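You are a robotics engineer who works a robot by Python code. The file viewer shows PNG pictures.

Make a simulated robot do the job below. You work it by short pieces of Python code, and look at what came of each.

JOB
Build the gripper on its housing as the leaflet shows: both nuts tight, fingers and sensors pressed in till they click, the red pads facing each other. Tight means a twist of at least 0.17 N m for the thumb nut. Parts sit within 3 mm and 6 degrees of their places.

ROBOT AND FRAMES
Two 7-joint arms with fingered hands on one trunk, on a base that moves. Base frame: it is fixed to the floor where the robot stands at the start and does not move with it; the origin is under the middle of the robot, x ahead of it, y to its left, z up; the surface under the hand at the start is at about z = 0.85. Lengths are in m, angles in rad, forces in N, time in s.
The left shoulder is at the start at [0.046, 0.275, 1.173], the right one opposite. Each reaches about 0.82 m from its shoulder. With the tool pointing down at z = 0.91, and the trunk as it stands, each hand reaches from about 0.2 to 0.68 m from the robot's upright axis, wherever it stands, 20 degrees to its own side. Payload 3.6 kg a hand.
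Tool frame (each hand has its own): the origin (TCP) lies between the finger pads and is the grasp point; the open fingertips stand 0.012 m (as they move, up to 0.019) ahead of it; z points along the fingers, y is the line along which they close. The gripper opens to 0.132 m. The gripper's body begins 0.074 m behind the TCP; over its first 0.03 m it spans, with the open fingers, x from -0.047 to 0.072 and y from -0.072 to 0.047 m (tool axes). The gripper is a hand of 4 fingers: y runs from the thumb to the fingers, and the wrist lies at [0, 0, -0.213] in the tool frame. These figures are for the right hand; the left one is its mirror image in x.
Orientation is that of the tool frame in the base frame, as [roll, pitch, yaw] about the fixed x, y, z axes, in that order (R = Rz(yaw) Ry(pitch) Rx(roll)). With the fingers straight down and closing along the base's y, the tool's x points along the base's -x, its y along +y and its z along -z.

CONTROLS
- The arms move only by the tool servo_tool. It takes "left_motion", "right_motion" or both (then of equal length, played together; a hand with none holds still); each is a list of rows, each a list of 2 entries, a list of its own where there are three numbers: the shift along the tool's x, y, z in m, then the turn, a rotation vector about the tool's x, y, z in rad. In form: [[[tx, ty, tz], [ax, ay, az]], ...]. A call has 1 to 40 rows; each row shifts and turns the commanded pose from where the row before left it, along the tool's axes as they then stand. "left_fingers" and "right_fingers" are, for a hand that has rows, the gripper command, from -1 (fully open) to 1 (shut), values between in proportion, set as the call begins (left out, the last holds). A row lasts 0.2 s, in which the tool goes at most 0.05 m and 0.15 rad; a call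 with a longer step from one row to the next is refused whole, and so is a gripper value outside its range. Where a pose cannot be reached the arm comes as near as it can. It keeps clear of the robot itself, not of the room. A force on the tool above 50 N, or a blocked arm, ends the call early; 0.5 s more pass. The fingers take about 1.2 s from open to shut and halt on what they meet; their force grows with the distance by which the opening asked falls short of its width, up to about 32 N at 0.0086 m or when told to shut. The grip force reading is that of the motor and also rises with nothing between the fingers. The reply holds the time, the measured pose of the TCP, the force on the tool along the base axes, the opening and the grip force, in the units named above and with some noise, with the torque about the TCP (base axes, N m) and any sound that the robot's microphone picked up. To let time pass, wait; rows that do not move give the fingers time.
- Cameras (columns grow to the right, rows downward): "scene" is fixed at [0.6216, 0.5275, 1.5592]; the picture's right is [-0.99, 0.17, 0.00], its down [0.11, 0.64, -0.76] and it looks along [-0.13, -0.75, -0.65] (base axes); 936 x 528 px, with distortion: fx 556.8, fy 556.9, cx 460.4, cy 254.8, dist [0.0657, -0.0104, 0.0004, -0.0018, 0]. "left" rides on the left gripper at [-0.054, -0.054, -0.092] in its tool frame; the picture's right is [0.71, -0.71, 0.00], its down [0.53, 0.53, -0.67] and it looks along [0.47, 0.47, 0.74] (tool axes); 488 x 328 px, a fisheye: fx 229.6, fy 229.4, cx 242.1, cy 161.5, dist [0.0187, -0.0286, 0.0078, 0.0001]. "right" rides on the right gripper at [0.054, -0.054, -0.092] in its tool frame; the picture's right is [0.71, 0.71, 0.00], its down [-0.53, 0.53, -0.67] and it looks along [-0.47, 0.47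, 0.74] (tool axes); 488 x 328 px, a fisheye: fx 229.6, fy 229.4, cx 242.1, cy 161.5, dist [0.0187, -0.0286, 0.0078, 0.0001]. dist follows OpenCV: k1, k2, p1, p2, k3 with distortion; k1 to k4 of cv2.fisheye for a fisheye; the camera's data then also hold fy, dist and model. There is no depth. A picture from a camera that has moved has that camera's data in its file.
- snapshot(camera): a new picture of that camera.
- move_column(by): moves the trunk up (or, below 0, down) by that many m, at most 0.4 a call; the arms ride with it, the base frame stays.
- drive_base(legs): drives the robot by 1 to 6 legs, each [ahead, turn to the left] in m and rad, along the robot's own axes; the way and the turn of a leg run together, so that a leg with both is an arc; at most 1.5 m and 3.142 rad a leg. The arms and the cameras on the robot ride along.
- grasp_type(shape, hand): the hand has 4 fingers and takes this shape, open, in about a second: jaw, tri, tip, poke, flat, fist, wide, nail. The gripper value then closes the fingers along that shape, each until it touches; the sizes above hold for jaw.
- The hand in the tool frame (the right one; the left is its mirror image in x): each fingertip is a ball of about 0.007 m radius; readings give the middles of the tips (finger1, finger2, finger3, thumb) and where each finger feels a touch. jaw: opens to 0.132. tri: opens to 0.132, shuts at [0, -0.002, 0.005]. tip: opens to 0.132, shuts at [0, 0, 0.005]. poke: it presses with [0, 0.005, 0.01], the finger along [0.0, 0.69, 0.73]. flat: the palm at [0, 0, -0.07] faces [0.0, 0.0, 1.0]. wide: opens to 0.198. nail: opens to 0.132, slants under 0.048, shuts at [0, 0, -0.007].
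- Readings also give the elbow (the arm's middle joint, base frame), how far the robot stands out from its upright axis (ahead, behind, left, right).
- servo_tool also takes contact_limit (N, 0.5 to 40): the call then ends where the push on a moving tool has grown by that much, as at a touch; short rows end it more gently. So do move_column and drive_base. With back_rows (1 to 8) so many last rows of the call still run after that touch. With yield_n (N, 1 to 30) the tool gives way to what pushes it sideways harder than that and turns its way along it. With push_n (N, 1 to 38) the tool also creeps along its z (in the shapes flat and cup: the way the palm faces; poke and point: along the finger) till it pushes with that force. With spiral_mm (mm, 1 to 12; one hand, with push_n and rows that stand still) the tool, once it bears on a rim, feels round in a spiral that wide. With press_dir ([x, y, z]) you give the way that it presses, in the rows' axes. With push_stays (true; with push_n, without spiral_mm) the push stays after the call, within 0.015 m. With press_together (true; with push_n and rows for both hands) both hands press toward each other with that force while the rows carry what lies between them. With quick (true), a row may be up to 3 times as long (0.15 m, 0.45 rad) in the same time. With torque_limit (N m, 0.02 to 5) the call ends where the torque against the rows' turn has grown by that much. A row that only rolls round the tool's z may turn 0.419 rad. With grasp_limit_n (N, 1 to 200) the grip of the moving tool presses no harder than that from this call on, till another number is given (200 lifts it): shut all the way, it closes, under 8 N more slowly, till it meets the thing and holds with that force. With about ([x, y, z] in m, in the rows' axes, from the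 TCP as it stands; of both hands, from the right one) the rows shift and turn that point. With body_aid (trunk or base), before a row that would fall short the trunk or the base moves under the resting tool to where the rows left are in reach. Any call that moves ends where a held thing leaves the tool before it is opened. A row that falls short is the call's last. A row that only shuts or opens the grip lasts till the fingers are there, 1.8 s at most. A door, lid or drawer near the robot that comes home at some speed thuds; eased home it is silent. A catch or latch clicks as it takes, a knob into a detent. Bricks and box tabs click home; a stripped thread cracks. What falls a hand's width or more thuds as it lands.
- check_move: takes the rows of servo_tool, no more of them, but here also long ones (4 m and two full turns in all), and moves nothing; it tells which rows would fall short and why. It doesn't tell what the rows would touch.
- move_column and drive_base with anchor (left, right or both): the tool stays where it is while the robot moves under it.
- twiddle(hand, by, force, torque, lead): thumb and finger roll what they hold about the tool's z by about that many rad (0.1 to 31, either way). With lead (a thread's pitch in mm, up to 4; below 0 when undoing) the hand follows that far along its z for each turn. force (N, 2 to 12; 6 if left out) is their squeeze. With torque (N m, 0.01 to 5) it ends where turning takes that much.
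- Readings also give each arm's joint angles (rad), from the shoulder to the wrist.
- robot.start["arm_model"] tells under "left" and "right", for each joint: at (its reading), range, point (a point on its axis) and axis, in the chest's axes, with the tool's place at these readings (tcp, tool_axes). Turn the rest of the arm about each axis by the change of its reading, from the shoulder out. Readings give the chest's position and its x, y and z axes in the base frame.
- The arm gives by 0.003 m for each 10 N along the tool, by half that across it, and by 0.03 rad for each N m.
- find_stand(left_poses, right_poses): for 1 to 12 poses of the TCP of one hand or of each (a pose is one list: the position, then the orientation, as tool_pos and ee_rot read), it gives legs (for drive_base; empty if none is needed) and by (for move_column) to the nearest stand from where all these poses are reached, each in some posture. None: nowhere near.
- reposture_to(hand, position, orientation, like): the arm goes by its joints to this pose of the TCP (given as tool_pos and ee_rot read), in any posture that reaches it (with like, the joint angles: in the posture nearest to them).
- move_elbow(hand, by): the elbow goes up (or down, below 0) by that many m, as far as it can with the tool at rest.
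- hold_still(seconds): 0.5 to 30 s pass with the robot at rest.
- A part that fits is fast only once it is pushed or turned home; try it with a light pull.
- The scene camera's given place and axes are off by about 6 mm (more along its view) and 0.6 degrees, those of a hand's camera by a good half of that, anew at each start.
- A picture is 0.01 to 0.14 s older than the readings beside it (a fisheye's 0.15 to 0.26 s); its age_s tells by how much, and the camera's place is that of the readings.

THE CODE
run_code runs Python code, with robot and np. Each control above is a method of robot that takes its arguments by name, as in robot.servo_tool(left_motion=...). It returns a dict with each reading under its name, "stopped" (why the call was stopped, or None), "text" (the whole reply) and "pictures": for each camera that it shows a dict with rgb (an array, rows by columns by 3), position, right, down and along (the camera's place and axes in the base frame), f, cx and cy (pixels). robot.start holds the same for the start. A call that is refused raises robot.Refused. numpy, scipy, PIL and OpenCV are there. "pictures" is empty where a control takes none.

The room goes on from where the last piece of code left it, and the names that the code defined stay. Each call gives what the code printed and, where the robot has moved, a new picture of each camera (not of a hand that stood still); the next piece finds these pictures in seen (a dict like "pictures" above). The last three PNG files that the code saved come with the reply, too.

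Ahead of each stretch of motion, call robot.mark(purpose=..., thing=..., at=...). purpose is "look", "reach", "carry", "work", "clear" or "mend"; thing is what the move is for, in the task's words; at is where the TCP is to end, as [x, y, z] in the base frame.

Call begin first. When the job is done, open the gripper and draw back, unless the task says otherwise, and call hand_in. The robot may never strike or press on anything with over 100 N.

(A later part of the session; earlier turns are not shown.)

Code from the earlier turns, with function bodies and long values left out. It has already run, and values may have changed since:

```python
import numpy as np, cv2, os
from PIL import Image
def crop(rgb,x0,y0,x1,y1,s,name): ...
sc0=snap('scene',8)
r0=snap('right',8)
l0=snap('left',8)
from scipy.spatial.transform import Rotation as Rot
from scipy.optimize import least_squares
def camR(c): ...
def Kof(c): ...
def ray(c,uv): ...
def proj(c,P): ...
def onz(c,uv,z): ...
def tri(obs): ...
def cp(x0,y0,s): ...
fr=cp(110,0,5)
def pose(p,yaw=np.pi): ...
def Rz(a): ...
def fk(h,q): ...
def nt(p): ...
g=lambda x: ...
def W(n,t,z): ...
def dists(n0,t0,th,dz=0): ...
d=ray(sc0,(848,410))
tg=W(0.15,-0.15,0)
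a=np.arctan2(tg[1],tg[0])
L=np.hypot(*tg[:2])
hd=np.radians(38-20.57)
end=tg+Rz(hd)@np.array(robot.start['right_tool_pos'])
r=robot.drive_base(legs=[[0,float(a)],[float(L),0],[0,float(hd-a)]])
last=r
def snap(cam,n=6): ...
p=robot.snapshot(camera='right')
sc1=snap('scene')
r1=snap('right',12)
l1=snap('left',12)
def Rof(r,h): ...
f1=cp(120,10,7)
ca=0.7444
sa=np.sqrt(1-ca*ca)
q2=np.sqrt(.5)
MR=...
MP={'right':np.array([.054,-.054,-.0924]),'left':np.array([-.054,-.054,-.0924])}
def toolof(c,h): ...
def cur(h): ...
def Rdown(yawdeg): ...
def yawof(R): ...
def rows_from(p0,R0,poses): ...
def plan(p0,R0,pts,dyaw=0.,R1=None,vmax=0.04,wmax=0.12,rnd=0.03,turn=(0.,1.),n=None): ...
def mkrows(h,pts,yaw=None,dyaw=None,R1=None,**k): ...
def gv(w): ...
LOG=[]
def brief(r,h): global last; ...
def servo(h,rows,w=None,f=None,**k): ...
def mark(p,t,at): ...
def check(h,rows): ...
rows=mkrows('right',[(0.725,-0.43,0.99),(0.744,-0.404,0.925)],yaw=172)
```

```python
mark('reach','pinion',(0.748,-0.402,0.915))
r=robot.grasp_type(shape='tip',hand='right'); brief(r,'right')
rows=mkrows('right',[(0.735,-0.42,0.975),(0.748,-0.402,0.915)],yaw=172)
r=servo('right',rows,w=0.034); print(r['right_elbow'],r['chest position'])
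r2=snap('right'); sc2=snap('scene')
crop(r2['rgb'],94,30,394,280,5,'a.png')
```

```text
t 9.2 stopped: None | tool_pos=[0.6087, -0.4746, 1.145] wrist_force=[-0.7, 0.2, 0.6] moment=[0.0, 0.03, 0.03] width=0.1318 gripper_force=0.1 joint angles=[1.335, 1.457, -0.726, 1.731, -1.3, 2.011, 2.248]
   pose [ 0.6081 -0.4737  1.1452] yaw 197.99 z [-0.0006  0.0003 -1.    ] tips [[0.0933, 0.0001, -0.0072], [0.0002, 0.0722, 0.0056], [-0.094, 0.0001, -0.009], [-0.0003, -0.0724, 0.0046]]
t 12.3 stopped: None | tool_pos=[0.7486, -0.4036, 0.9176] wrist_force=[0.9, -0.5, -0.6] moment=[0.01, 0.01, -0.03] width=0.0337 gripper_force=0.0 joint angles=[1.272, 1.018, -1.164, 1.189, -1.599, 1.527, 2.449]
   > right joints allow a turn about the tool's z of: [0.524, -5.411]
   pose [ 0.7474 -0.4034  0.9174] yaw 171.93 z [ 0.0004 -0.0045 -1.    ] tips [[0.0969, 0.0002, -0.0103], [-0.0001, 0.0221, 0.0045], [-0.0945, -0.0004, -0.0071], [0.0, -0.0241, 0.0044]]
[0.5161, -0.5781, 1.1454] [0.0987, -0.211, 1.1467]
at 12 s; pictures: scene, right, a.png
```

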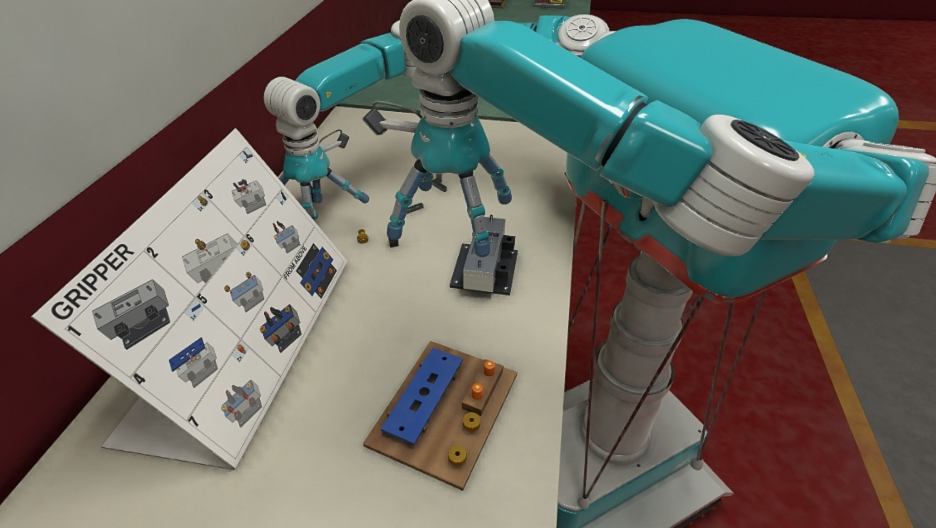

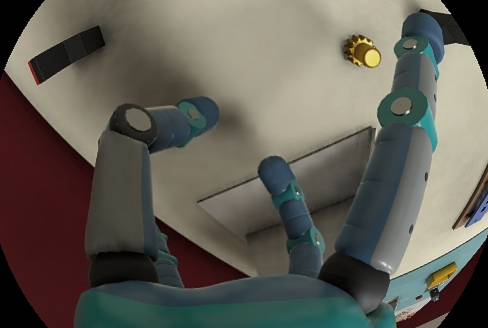

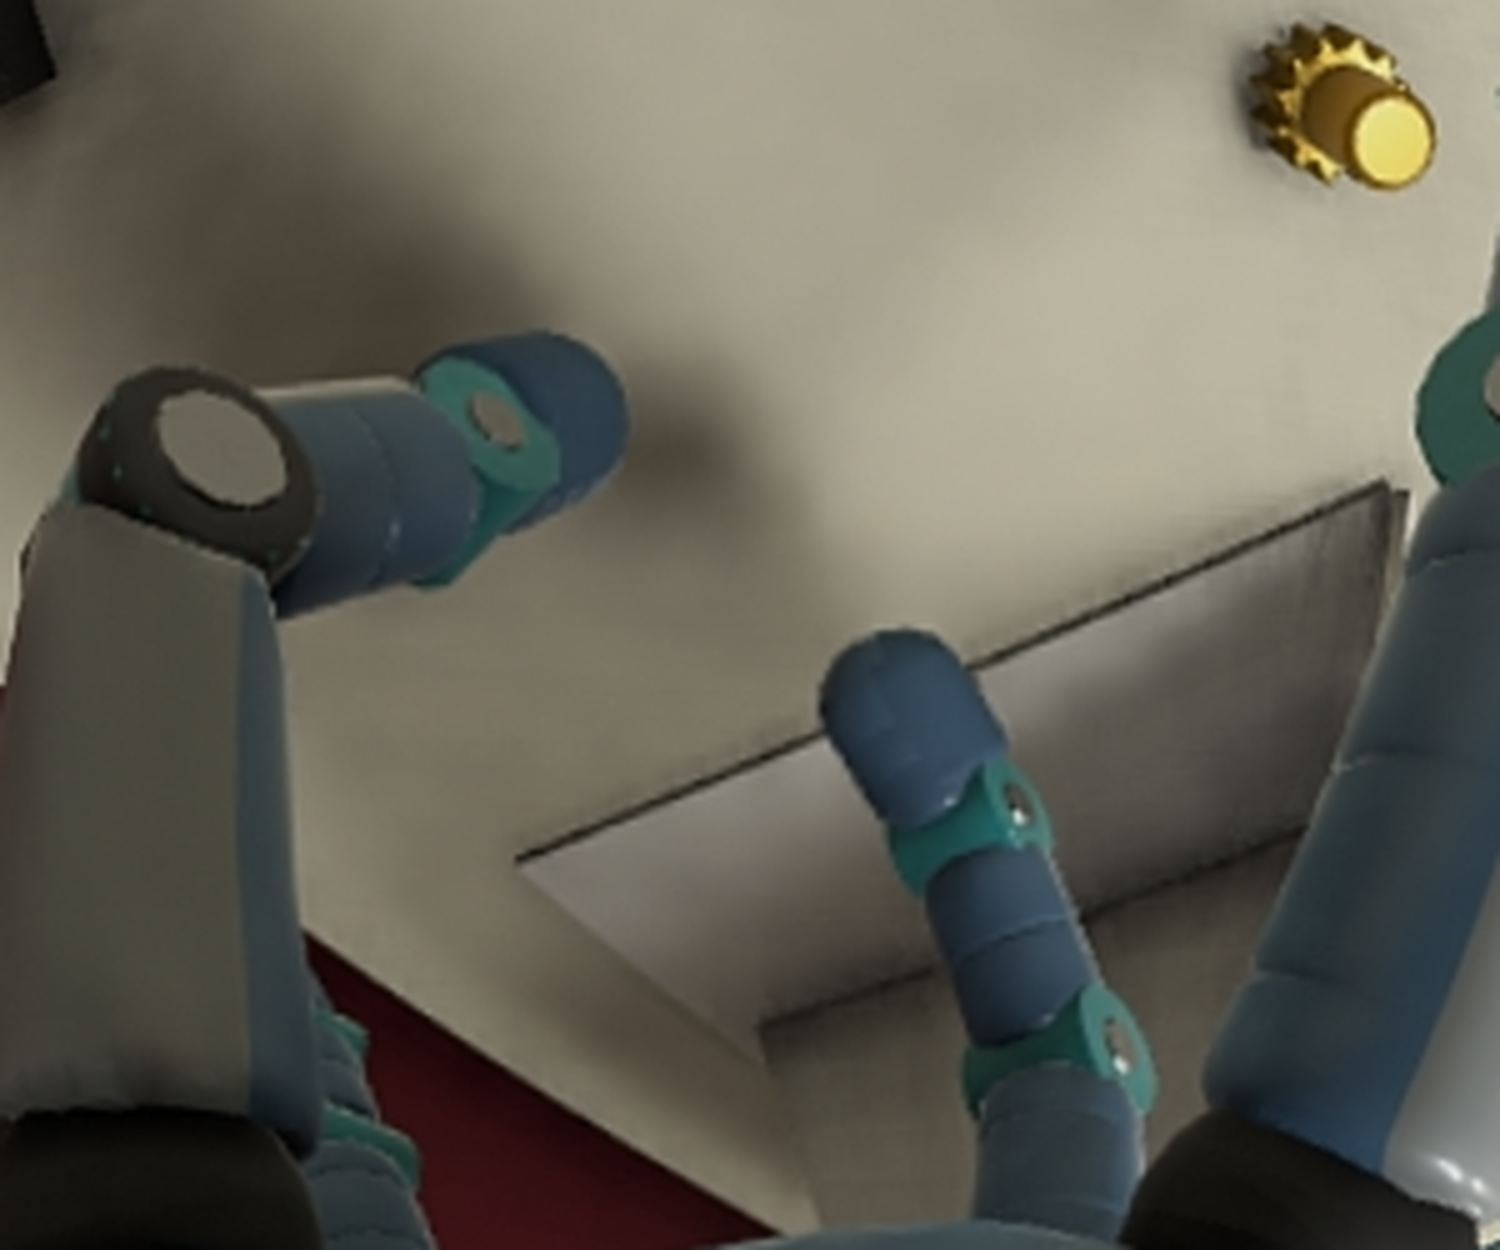

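```python
f2=cp(94,30,5)
crop(sc2['rgb'],270,130,530,310,5,'b.png')
dif=np.abs(sc2['rgbf']-sc1['rgbf']).max(2); Image.fromarray(np.clip(dif*4,0,255).astype(np.uint8)).save('c.png')
crop(r2['rgb'],330,20,400,85,16,'a.png')
print(onz(r2,f2(1390,140),0.876),onz(r2,f2(1325,100),0.855))
print(proj(r2,[0.7493,-0.401,0.8727]))
print('leaf',*tri([(r0,fr(388,833)),(r1,f1(856,882)),(r2,f2(1385,483))]))
```

```text
[ 0.6617 -0.365   0.876 ] [ 0.6618 -0.3643  0.855 ]
[243.5114 114.2407]
leaf [ 0.6965 -0.3018  0.8565] [[-0.1, -0.2], [0.3, -0.2], [-0.2, 1.0]]
at 12 s; pictures: b.png, c.png, a.png
```

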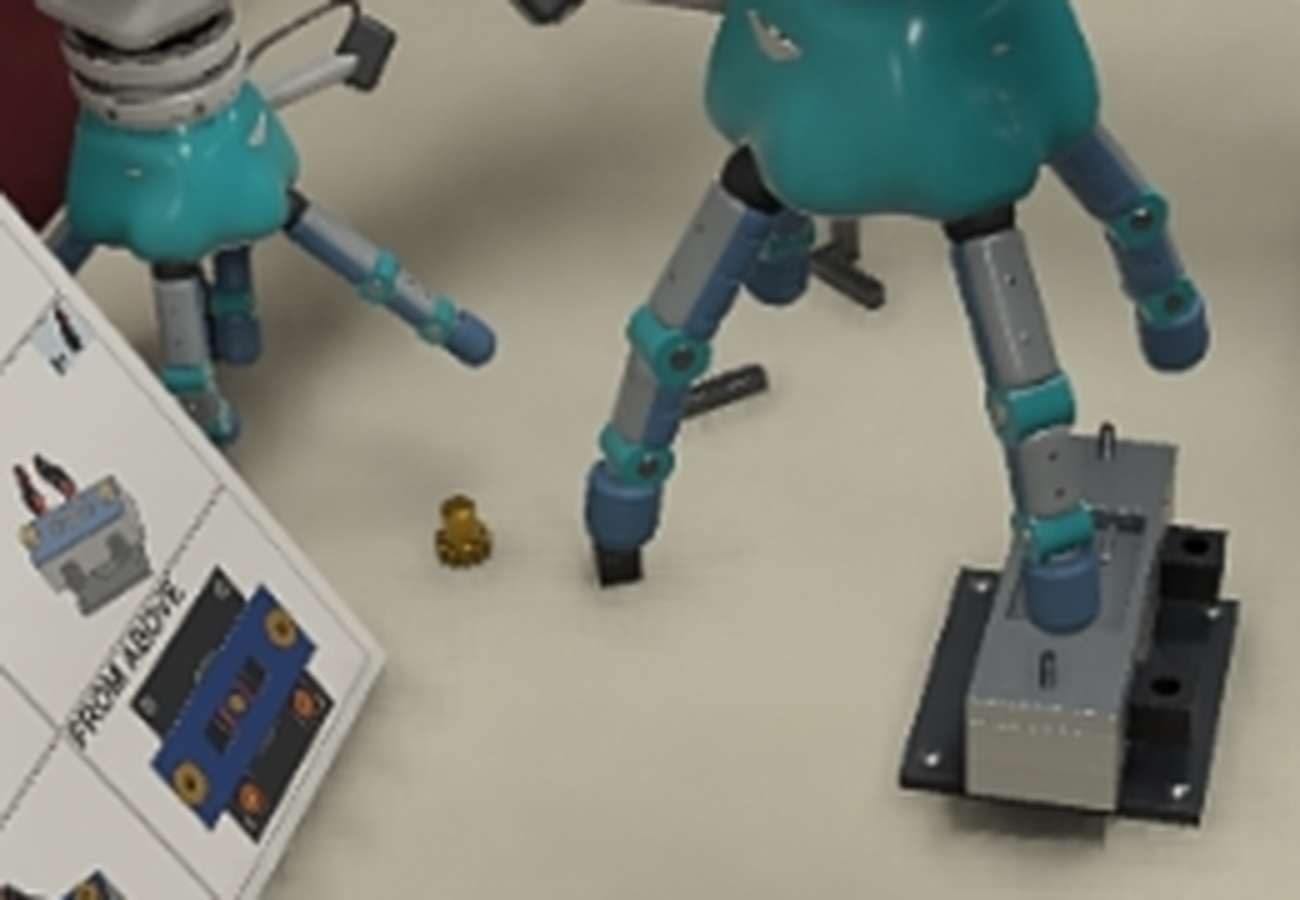

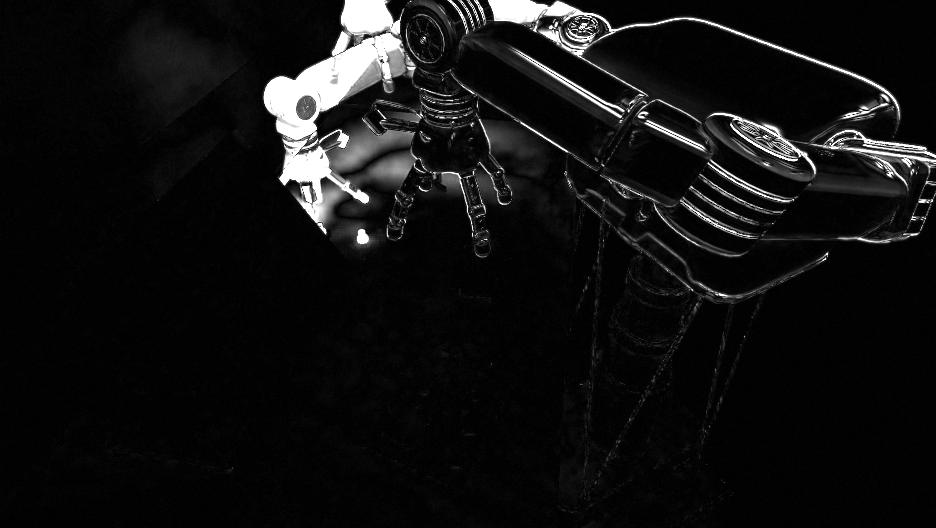

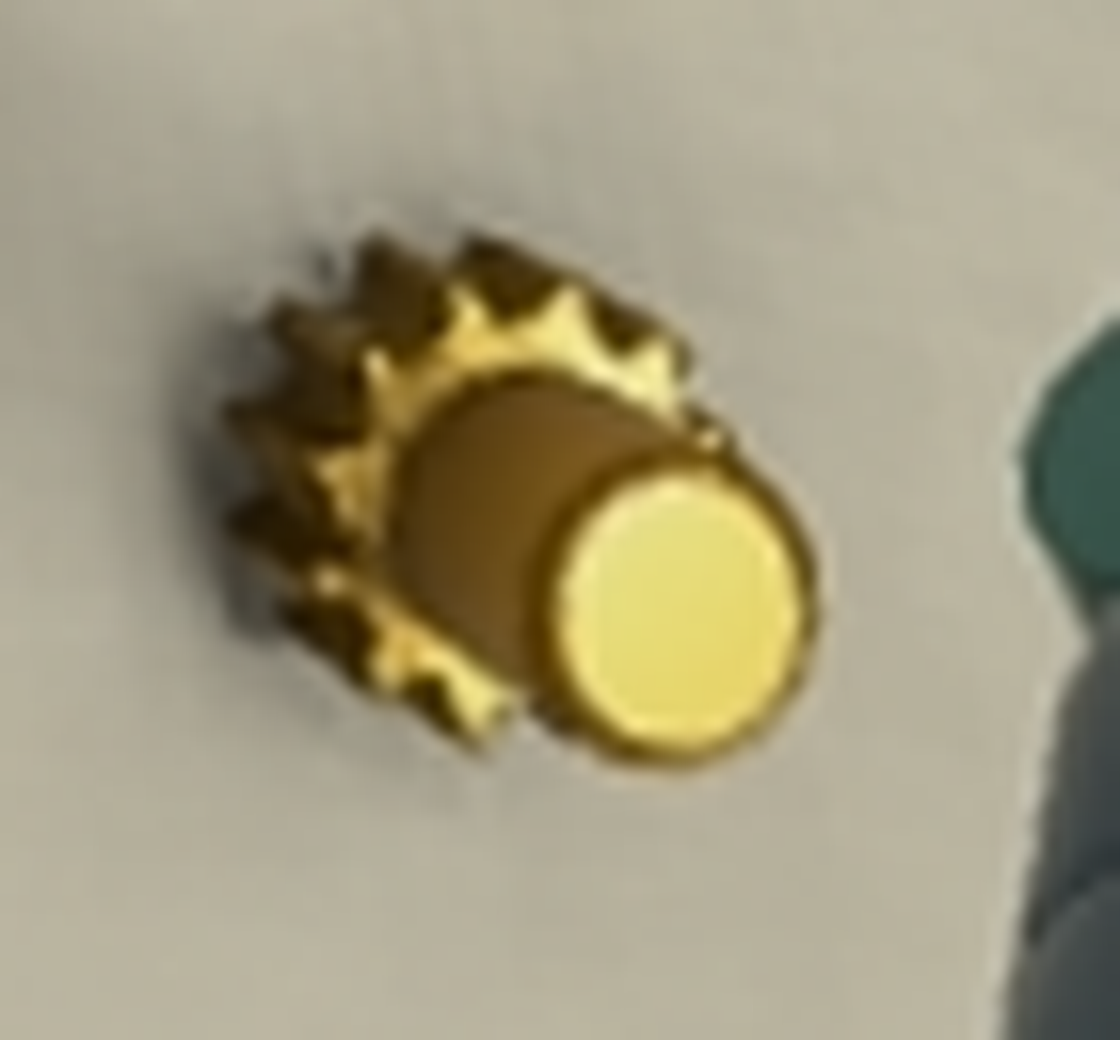

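```python
def show(c,box,s,name,curves=(),pts=(),gamma=1.0):
    x0,y0,x1,y1=box; a=c['rgbf'][y0:y1,x0:x1]; a=255*(np.clip(a,0,255)/255.)**gamma
    im=np.clip(cv2.resize(a,None,fx=s,fy=s,interpolation=cv2.INTER_CUBIC),0,255).astype(np.uint8).copy()
    T=lambda uv:((np.array(uv)-[x0,y0]+.5)*s-.5)
    for cv in curves:
        col=(255,0,255)
        if isinstance(cv,tuple): cv,col=cv
        cv2.polylines(im,[np.round(T(cv)*16).astype(np.int32)],False,col,1,cv2.LINE_AA,4)
    for p in pts:
        cv2.circle(im,tuple(np.round(T(p)*16).astype(int).tolist()),32,(0,255,0),-1,cv2.LINE_AA,4)
    Image.fromarray(im).save(name)
def circ(cen,r,n=48,R=np.eye(3),a0=0,a1=2*np.pi):
    a=np.linspace(a0,a1,n); return np.array(cen)+(np.stack([np.cos(a),np.sin(a),0*a],1)*r)@R.T
def ball(c,cen,r,n=48):
    d=cen-c['position']; D=np.linalg.norm(d); d/=D; e1=np.cross(d,camR(c)[:,1]); e1/=np.linalg.norm(e1); e2=np.cross(d,e1)
    return circ(cen-d*r*r/D,r*np.sqrt(1-r*r/D/D),n,np.stack([e1,e2,d],1))
tips2=np.array(last['right_fingertips'])
mark('reach','pinion',(0.662,-0.365,0.897))
rows=mkrows('right',[(0.675,-0.371,0.919),(0.662,-0.365,0.897)],yaw=188,vmax=0.025,turn=(0,.8))
r=servo('right',rows)
r3=snap('right'); sc3=snap('scene'); tips3=np.array(r['right_fingertips'])
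p,R=toolof(r3,'right')
show(r3,(160,70,330,220),8,'a.png',[proj(r3,ball(r3,p+R@t,0.007)) for t in tips3]+[proj(r3,circ((0.6617,-0.365,0.876),0.006))],[proj(r3,p)])
```

```text
t 14.3 stopped: None | tool_pos=[0.6607, -0.3648, 0.8968] wrist_force=[-0.2, 0.5, 0.5] moment=[-0.03, 0.01, 0.02] width=0.0337 gripper_force=0.1 joint angles=[1.189, 1.108, -1.162, 1.639, -1.627, 1.473, 2.508]
   > right joints allow a turn about the tool's z of: [0.524, -5.411]
   pose [ 0.6614 -0.3647  0.8964] yaw 188.32 z [ 0.0004  0.0093 -1.    ] tips [[0.0969, 0.0002, -0.0103], [-0.0001, 0.0221, 0.0045], [-0.0945, -0.0004, -0.0071], [0.0, -0.0241, 0.0044]]
at 14 s; pictures: scene, right, a.png
```

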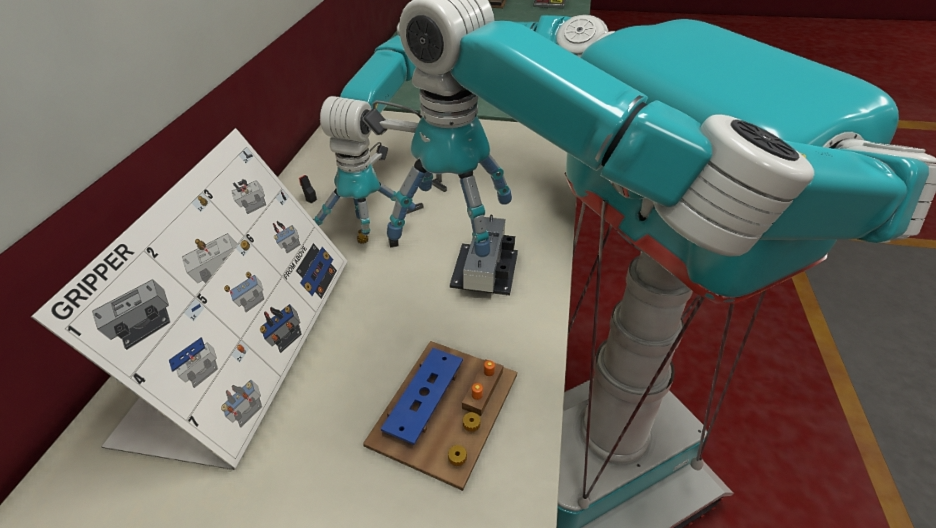

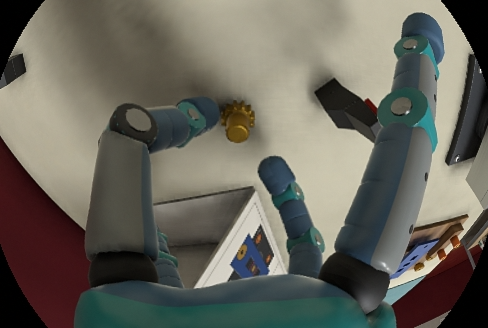

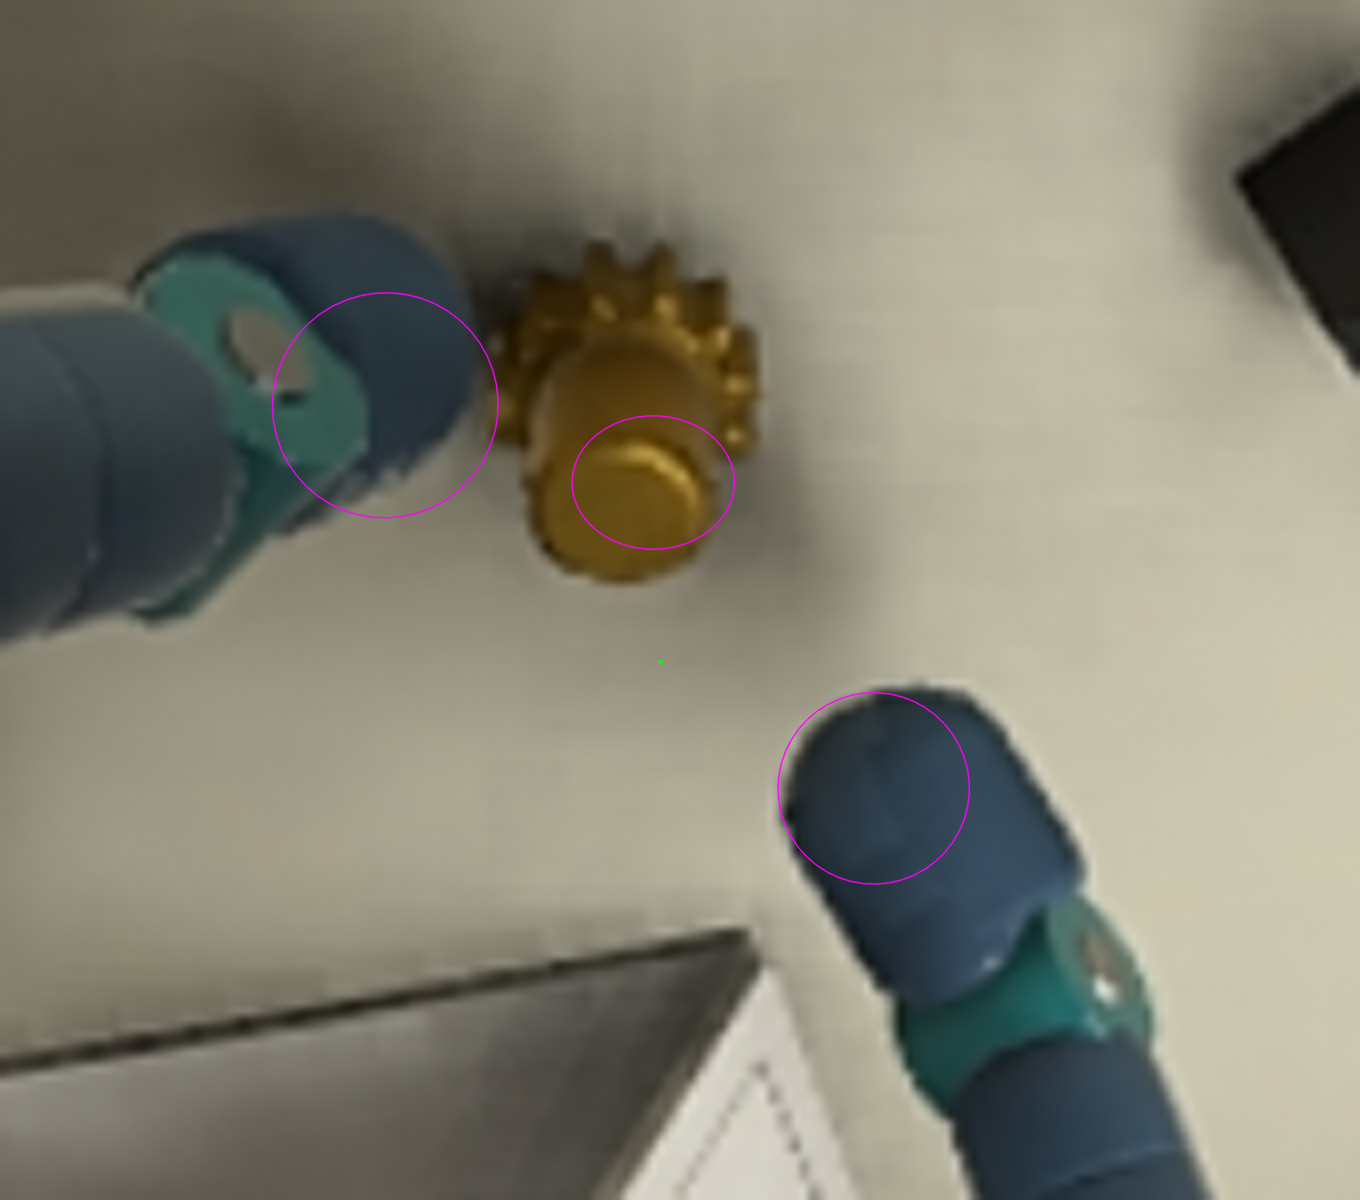

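```python
tips0=np.array(robot.start['right_fingertips'])
def tile(items,name,cols=3):
    ims=[]
    for a in items:
        show(*a[:3],'/tmp/t.png',*a[3:]); ims.append(np.array(Image.open('/tmp/t.png')))
    H=max(i.shape[0] for i in ims); Wd=max(i.shape[1] for i in ims); rows=(len(ims)+cols-1)//cols
    out=np.zeros((H*rows,Wd*cols,3),np.uint8)
    for k,i in enumerate(ims): out[k//cols*H:k//cols*H+i.shape[0],k%cols*Wd:k%cols*Wd+i.shape[1]]=i
    Image.fromarray(out).save(name)
def boxat(uv,hw,hh=None,c=None):
    hh=hh or hw; Wm,Hm=(488,328) if c is None else c['rgb'].shape[1::-1]
    x=int(np.clip(round(uv[0])-hw,0,Wm-2*hw)); y=int(np.clip(round(uv[1])-hh,0,Hm-2*hh)); return (x,y,x+2*hw,y+2*hh)
items=[]
for c,T,idx in ((r0,tips0,(0,1,2,3)),(r3,tips3,(0,1,3))):
    p,R=toolof(c,'right')
    for i in idx:
        uv=proj(c,p+R@T[i]); b=boxat(uv,32); print(i,uv,b)
        items.append((c,b,6,[proj(c,ball(c,p+R@T[i],0.007))],[uv],0.7))
tile(items,'a.png',4)
show(r3,(290,0,488,300),5,'b.png',gamma=0.7)
```

```text
0 [353.9213  62.3829] (322, 30, 386, 94)
1 [313.4634 202.3198] (281, 170, 345, 234)
2 [170.4802 204.146 ] (138, 172, 202, 236)
3 [129.0124  60.6725] (97, 29, 161, 93)
0 [411.1162  41.2972] (379, 9, 443, 73)
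1 [268.713  168.0464] (237, 136, 301, 200)
3 [207.6732 120.1741] (176, 88, 240, 152)
at 14 s; pictures: t.png, a.png, b.png
```

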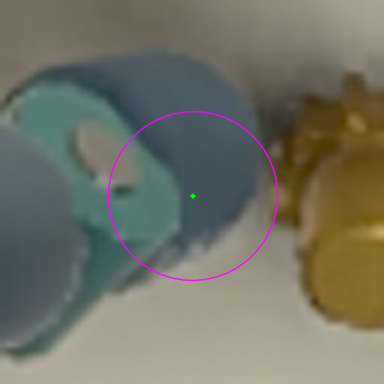

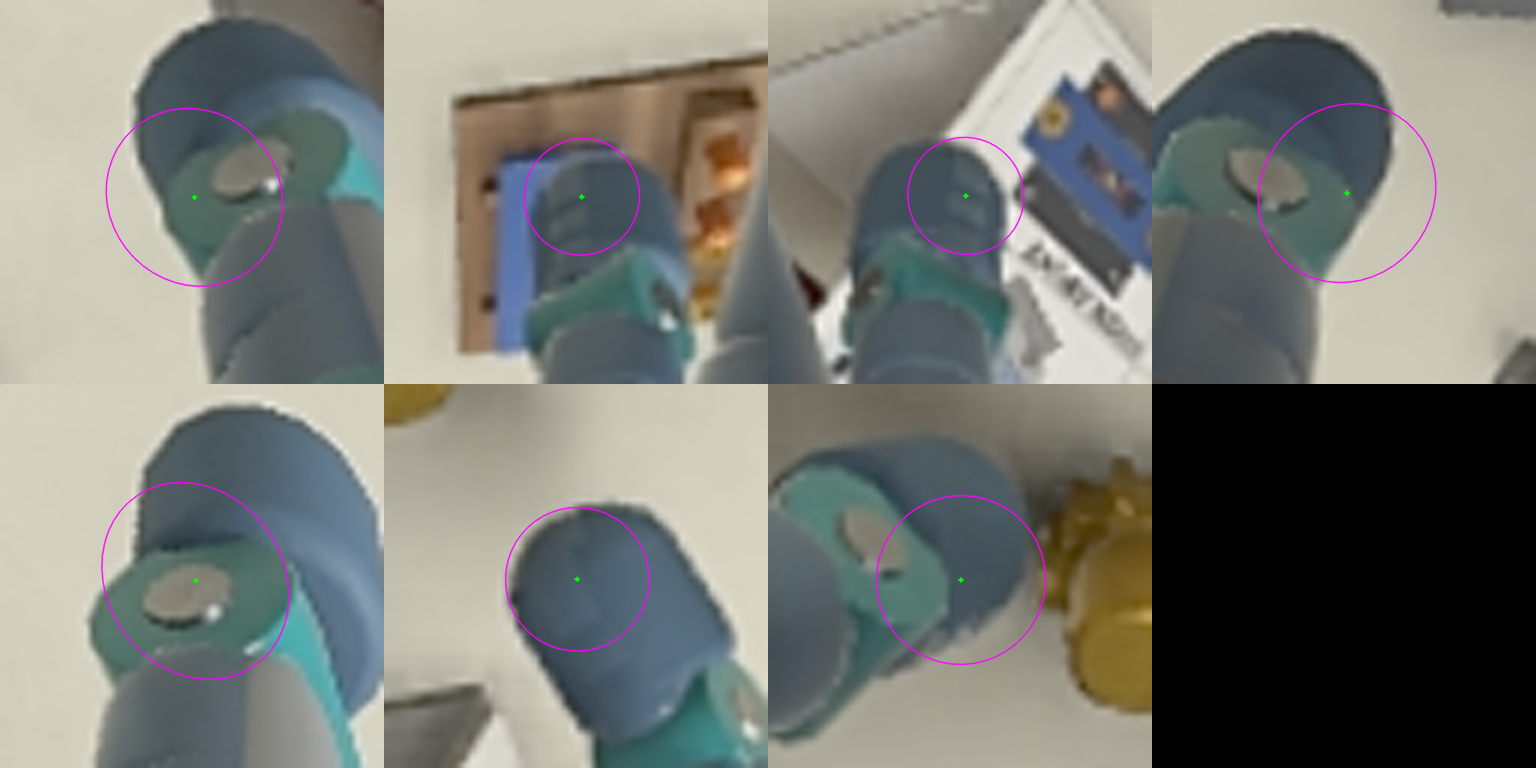

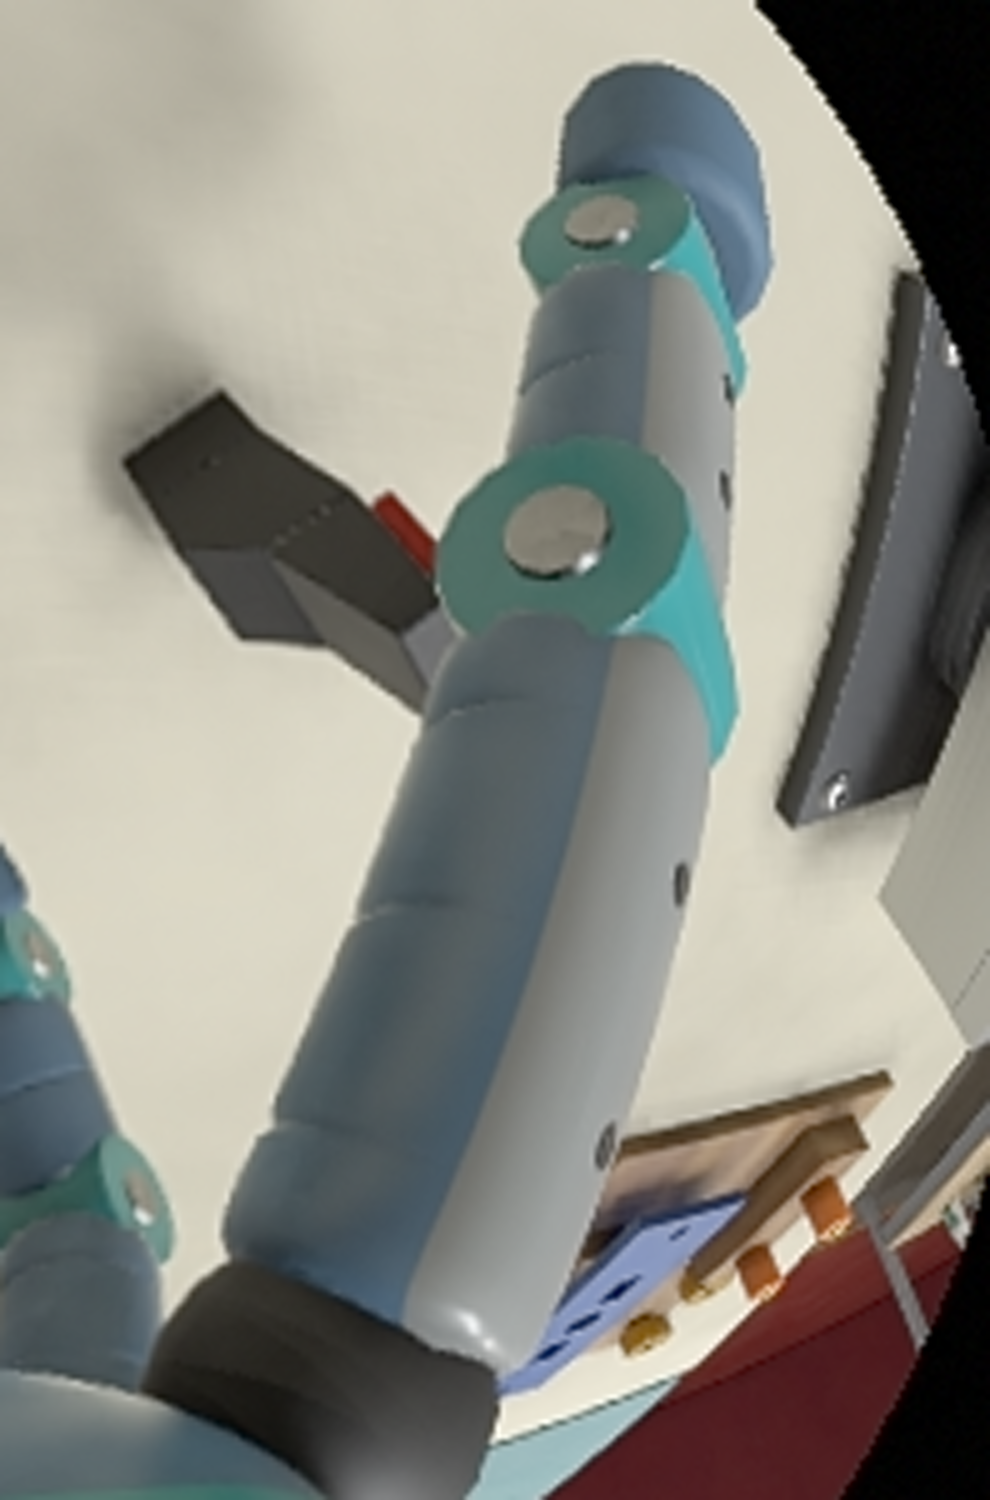

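```python
def show(c,box,s,name,curves=(),pts=(),gamma=1.0,grid=0):
    x0,y0,x1,y1=box; a=c['rgbf'][y0:y1,x0:x1]; a=255*(np.clip(a,0,255)/255.)**gamma
    im=np.clip(cv2.resize(a.astype(np.float32),None,fx=s,fy=s,interpolation=cv2.INTER_CUBIC),0,255).astype(np.uint8).copy()
    T=lambda uv:((np.array(uv)-[x0,y0]+.5)*s-.5)
    for cv in curves:
        col=(255,0,255)
        if isinstance(cv,tuple): cv,col=cv
        cv2.polylines(im,[np.round(T(cv)*16).astype(np.int32)],False,col,1,cv2.LINE_AA,4)
    for p in pts:
        cv2.circle(im,tuple(np.round(T(p)*16).astype(int).tolist()),24,(0,255,0),-1,cv2.LINE_AA,4)
    if name: Image.fromarray(im).save(name)
    return im
def tile(items,name,cols=3):
    ims=[show(*a[:3],None,*a[3:]) for a in items]
    H=max(i.shape[0] for i in ims); Wd=max(i.shape[1] for i in ims); rows=(len(ims)+cols-1)//cols
    out=np.zeros((H*rows,Wd*cols,3),np.uint8)
    for k,i in enumerate(ims): out[k//cols*H:k//cols*H+i.shape[0],k%cols*Wd:k%cols*Wd+i.shape[1]]=i
    Image.fromarray(out).save(name)
ft=lambda bx,by,s,tx,ty:(lambda x,y:(bx+(x-tx+.5)/s-.5,by+(y-ty+.5)/s-.5))
caps0={0:ft(322,30,6,0,0)(253,168),1:ft(281,170,6,384,0)(665,303),2:ft(138,172,6,768,0)(868,295),3:ft(97,29,6,1152,0)(1266,178)}
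f3=cp(160,70,8); f3b=cp(290,0,5)
caps3={1:f3(1100,973),3:f3(268,352)}
side={0:(0,-1,0),1:(1,0,0),2:(0,-1,0),3:(1,0,0)}; radial={0:(1,0,0),1:(0,1,0),2:(-1,0,0),3:(0,-1,0)}
fA=cp(330,20,16)
pts={'pintop':[(r2,fA(678,610)),(r3,f3(621,513))],
 'leaf':[(r0,fr(388,833)),(r1,f1(856,882)),(r2,f2(1385,483)),(r3,f3(745,930))],
 'bp_near':[(r0,fr(836,742)),(r3,f3b(795,826))],'bp_far':[(r0,fr(731,500)),(r3,f3b(920,272))],
 'f1corner':[(r1,f1(1050,637)),(r3,f3b(123,462))],'f1corner2':[(r1,f1(1107,607)),(r3,f3b(222,390))],
 'rackB':[(r0,fr(228,476)),(r1,f1(1025,238))]}
def corr(c,d):
    c2=dict(c); R=camR(c); c2['position']=c['position']+R@d[:3]; R2=R@Rot.from_rotvec(d[3:6]).as_matrix()
    c2['right'],c2['down'],c2['along']=R2.T; return c2
X0=np.array([tri(v)[0] for v in pts.values()])
def res(x):
    d=x[:6]; out=[d[:3]/0.002*.5,d[3:]/0.004*.5]
    for c,T,caps,o in ((r0,tips0,caps0,x[7:9]),(r3,tips3,caps3,x[9:11])):
        p,R=toolof(c,'right')
        for i,uv in caps.items():
            P=T[i]+np.array(side[i])*x[6]+np.array(radial[i])*o[0]+[0,0,o[1]]
            out.append((proj(corr(c,d),p+R@P)-uv)*0.5)
    for X,v in zip(x[11:].reshape(-1,3),pts.values()):
        for c,uv in v: out.append(proj(corr(c,d),X)-uv)
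    return np.concatenate(out)
s=least_squares(res,np.r_[np.zeros(6),0.009,0.008,-0.012,0.012,-0.008,X0.ravel()],x_scale=0.001)
cov=np.linalg.inv(s.jac.T@s.jac)*0.25
print(s.x[:11]*1000,np.sqrt(np.diag(cov))[:11]*1000); print(dict(zip(pts,s.x[11:].reshape(-1,3)))); print(np.round(s.fun,1))
print('tool-frame offset',MR['right']@s.x[:3])
```

```text
[  0.6005  -0.004   -0.0627   2.5388  -1.1229   3.4329   8.1642   1.727  -17.5525  11.5484 -16.3047] [0.3424 1.705  1.7175 1.4627 2.0778 2.0622 0.3717 1.3677 2.5623 0.734  2.5913]
{'pintop': array([ 0.662 , -0.3676,  0.8816]), 'leaf': array([ 0.6954, -0.3029,  0.8571]), 'bp_near': array([ 0.5132, -0.2038,  0.8655]), 'bp_far': array([ 0.4698, -0.3138,  0.8596]), 'f1corner': array([ 0.6135, -0.3545,  0.8634]), 'f1corner2': array([ 0.5974, -0.3524,  0.8565]), 'rackB': array([ 0.5757, -0.4569,  0.8821])}
[ 0.2 -0.  -0.   0.3 -0.1  0.4  0.1  0.5  1.1 -0.7 -0.3  0.2  0.1 -0.2 -1.   0.4 -0.2 -0.3  0.2  0.2 -0.1 -0.2 -0.3  0.3  0.4  0.  -0.1  0.   0.  -0.1  0.
  0.2  0.  -0.1 -0.1 -0.2  0.   0.1  0.  -0.3  0.   0.1 -0.  -0.2  0.   0.1  0.   0.  -0.  -0. ]
tool-frame offset [ 0.0005  0.0004 -0.    ]
at 14 s; pictures: none, as the robot has not moved
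```

```python
D={'right':s.x[:6].copy(),'left':np.zeros(6),'scene':np.zeros(6)}
tg=(0.6619,-0.3675,0.879)
mark('reach','pinion',tg)
r=servo('right',mkrows('right',[tg],yaw=188,vmax=0.008),w=0.024)
r4=snap('right')
Z=[[0,0,0],[0,0,0]]
p,R=toolof(r4,'right')
show(r4,(180,90,310,210),9,'a.png',[proj(corr(r4,D['right']),circ((0.662,-0.3676,0.8816),0.006))],[proj(corr(r4,D['right']),p)],0.8);
```

```text
t 15.6 stopped: None | tool_pos=[0.6621, -0.3673, 0.8834] wrist_force=[-0.6, -2.4, 7.7] moment=[0.02, 0.0, -0.01] width=0.0231 gripper_force=0.1 joint angles=[1.168, 1.094, -1.175, 1.62, -1.648, 1.456, 2.51]
   > right_touch: [-, [-0.0017, 0.0088, 0.0086], -, -]
   > right joints allow a turn about the tool's z of: [0.524, -5.411]
   pose [ 0.663  -0.3676  0.8829] yaw 187.63 z [ 0.0006 -0.0003 -1.    ] tips [[0.0951, -0.0006, -0.0082], [0.0002, 0.0111, 0.0015], [-0.096, -0.0008, -0.0103], [0.0001, -0.0184, 0.0045]]
at 16 s; pictures: scene, right, a.png
```

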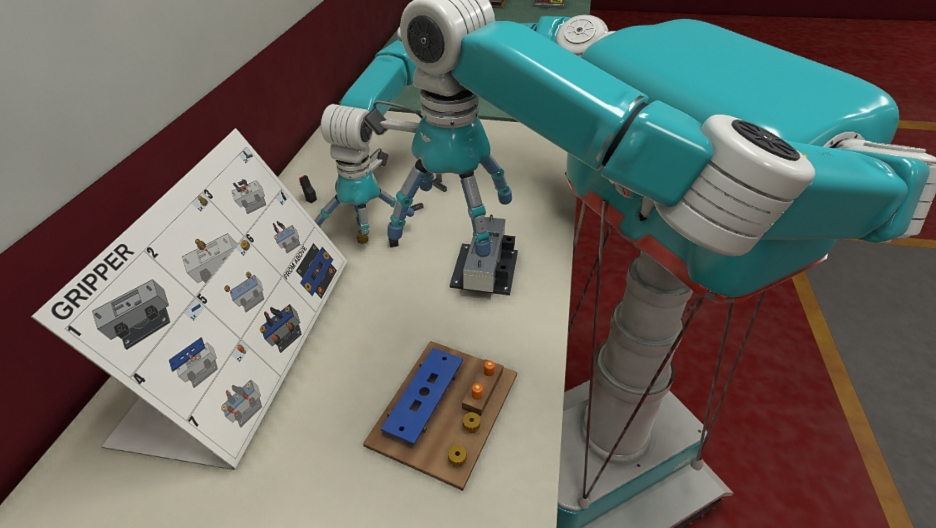

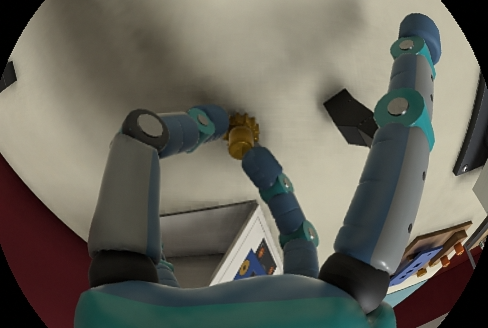

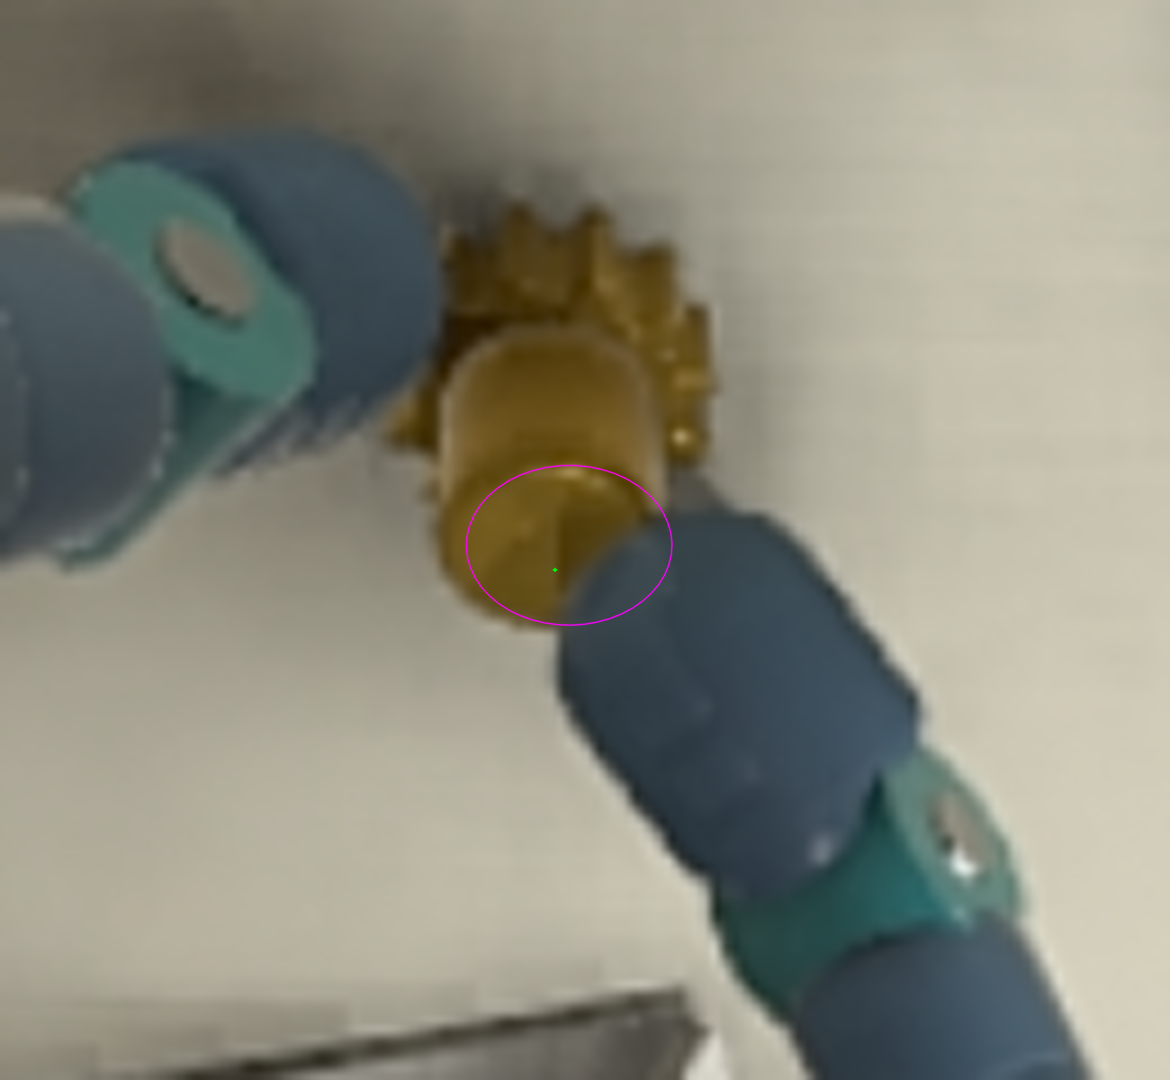

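```python
f4=cp(180,90,9)
p4,R4=toolof(r4,'right'); touch=p4+R4@np.array([-0.0017,0.0088,0.0086]); print('touch',touch)
pts['leaf'].append((r4,f4(680,990)))
X0=np.array([tri(v)[0] for v in pts.values()])
def res(x,use_touch=True):
    d=x[:6]; out=[d[:3]/np.array([0.003,0.003,0.008])*.4,d[3:]/0.004*.4]
    for c,T,caps,o in ((r0,tips0,caps0,x[7:9]),(r3,tips3,caps3,x[9:11])):
        p,R=toolof(c,'right')
        for i,uv in caps.items():
            P=T[i]+np.array(side[i])*x[6]+np.array(radial[i])*o[0]+[0,0,o[1]]
            out.append((proj(corr(c,d),p+R@P)-uv)*0.5)
    X=x[11:].reshape(-1,3)
    for Xi,v in zip(X,pts.values()):
        for c,uv in v: out.append(proj(corr(c,d),Xi)-uv)
    if use_touch: out.append([(X[0,2]-touch[2])/0.001*.4])
    return np.concatenate(out)
for ut in (False,True):
    s=least_squares(res,np.r_[np.zeros(6),0.009,0.008,-0.012,0.012,-0.008,X0.ravel()],x_scale=0.001,args=(ut,))
    cov=np.linalg.inv(s.jac.T@s.jac)*0.16
    print(s.x[:11]*1000,np.sqrt(np.diag(cov))[:11]*1000,s.cost); print(dict(zip(pts,s.x[11:].reshape(-1,3))))
    print('tool-frame offset',MR['right']@s.x[:3],'pinion in tool',R4.T@(s.x[11:14]-p4))
d=s.x[:6]; items=[]
for c,T,idx in ((r0,tips0,(0,1,2,3)),(r3,tips3,(0,1,3))):
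    p,R=toolof(c,'right'); cc=corr(c,d)
    for i in idx:
        uv=proj(cc,p+R@T[i]); b=boxat(uv,32)
        items.append((c,b,6,[proj(cc,ball(cc,p+R@T[i],0.007))],[uv],0.7))
items.append((r4,(210,105,274,169),6,[proj(corr(r4,d),circ(s.x[11:14],0.007))],[proj(corr(r4,d),touch)],0.7))
tile(items,'a.png',4)
```

```text
touch [ 0.6635 -0.3587  0.8743]
[  1.0471   1.2209  -0.6176   2.7629  -4.6469   1.8864   8.1339   1.2124 -19.3441  11.2421 -18.0511] [0.2749 2.7933 3.3624 1.192  1.6552 1.7588 0.3075 1.3605 4.1783 0.6988 4.1884] 4.84743528819285
{'pintop': array([ 0.6625, -0.3671,  0.8824]), 'leaf': array([ 0.6961, -0.3044,  0.8594]), 'bp_near': array([ 0.5143, -0.2045,  0.8667]), 'bp_far': array([ 0.471 , -0.3139,  0.8609]), 'f1corner': array([ 0.6139, -0.358 ,  0.8713]), 'f1corner2': array([ 0.5984, -0.3546,  0.8621]), 'rackB': array([ 0.5767, -0.4572,  0.8839])}
tool-frame offset [ 0.0004  0.0011 -0.0013] pinion in tool [0.0004 0.0006 0.0006]
[  1.021   -3.1248   5.2164   2.6074  -4.4857   2.4018   8.0727   0.5601 -12.8177  10.934  -11.5439] [0.2723 1.4482 1.0346 1.1908 1.6538 1.7366 0.3038 1.3172 2.1418 0.6791 2.1777] 5.1124698352042115
{'pintop': array([ 0.663 , -0.3663,  0.8747]), 'leaf': array([ 0.6967, -0.3036,  0.852 ]), 'bp_near': array([ 0.5148, -0.2039,  0.8596]), 'bp_far': array([ 0.4715, -0.3133,  0.8538]), 'f1corner': array([ 0.6143, -0.3567,  0.8629]), 'f1corner2': array([ 0.5987, -0.3535,  0.8541]), 'rackB': array([ 0.5769, -0.4566,  0.8769])}
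tool-frame offset [-0.0001  0.0015  0.006 ] pinion in tool [-0.0002  0.0013  0.0082]
at 16 s; pictures: a.png
```

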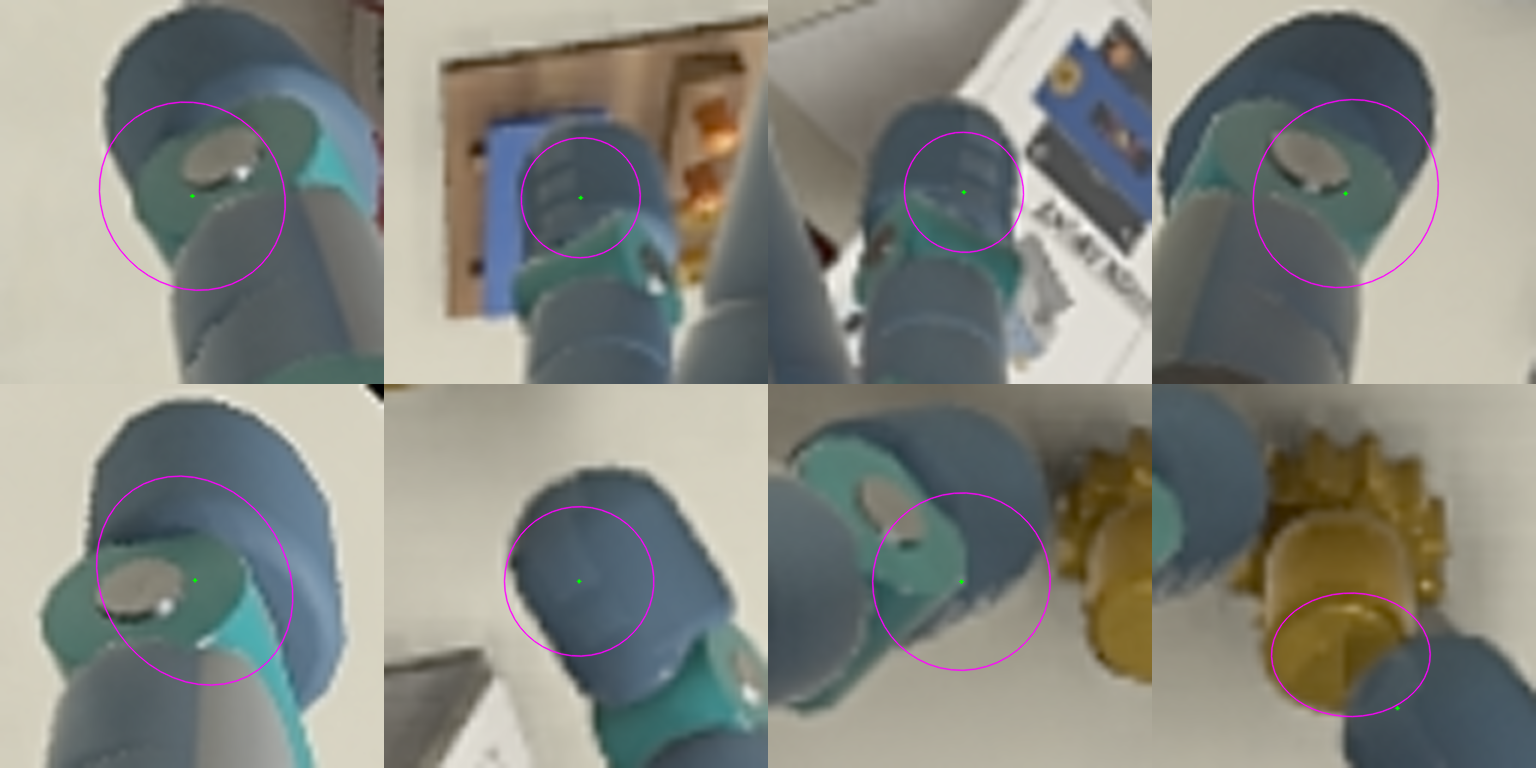

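```python
D['right']=s.x[:6].copy()
mark('mend','pinion',(0.663,-0.3665,0.889))
r=servo('right',[[[0,0,-0.004],[0,0,0]],[[0,0.001,-0.004],[0,0,0]]])
r5=snap('right'); c=corr(r5,D['right']); p,R=toolof(r5,'right')
show(r5,(180,90,310,210),9,'a.png',[proj(c,circ((0.663,-0.3663,0.8747),0.007)),proj(c,circ((0.663,-0.3663,0.850),0.0115))],[proj(c,p)],0.8);
```

```text
t 16.5 stopped: None | tool_pos=[0.6624, -0.3665, 0.8875] wrist_force=[-0.4, -0.6, 0.4] moment=[0.01, 0.03, 0.0] width=0.0241 gripper_force=0.1 joint angles=[1.175, 1.098, -1.171, 1.627, -1.641, 1.466, 2.515]
   > right joints allow a turn about the tool's z of: [0.524, -5.411]
   pose [ 0.6605 -0.3668  0.8867] yaw 187.68 z [-0.0031 -0.0035 -1.    ] tips [[0.0951, -0.0006, -0.0082], [-0.0006, 0.0257, 0.0083], [-0.096, -0.0008, -0.0103], [0.0001, -0.0194, 0.0054]]
at 17 s; pictures: scene, right, a.png
```

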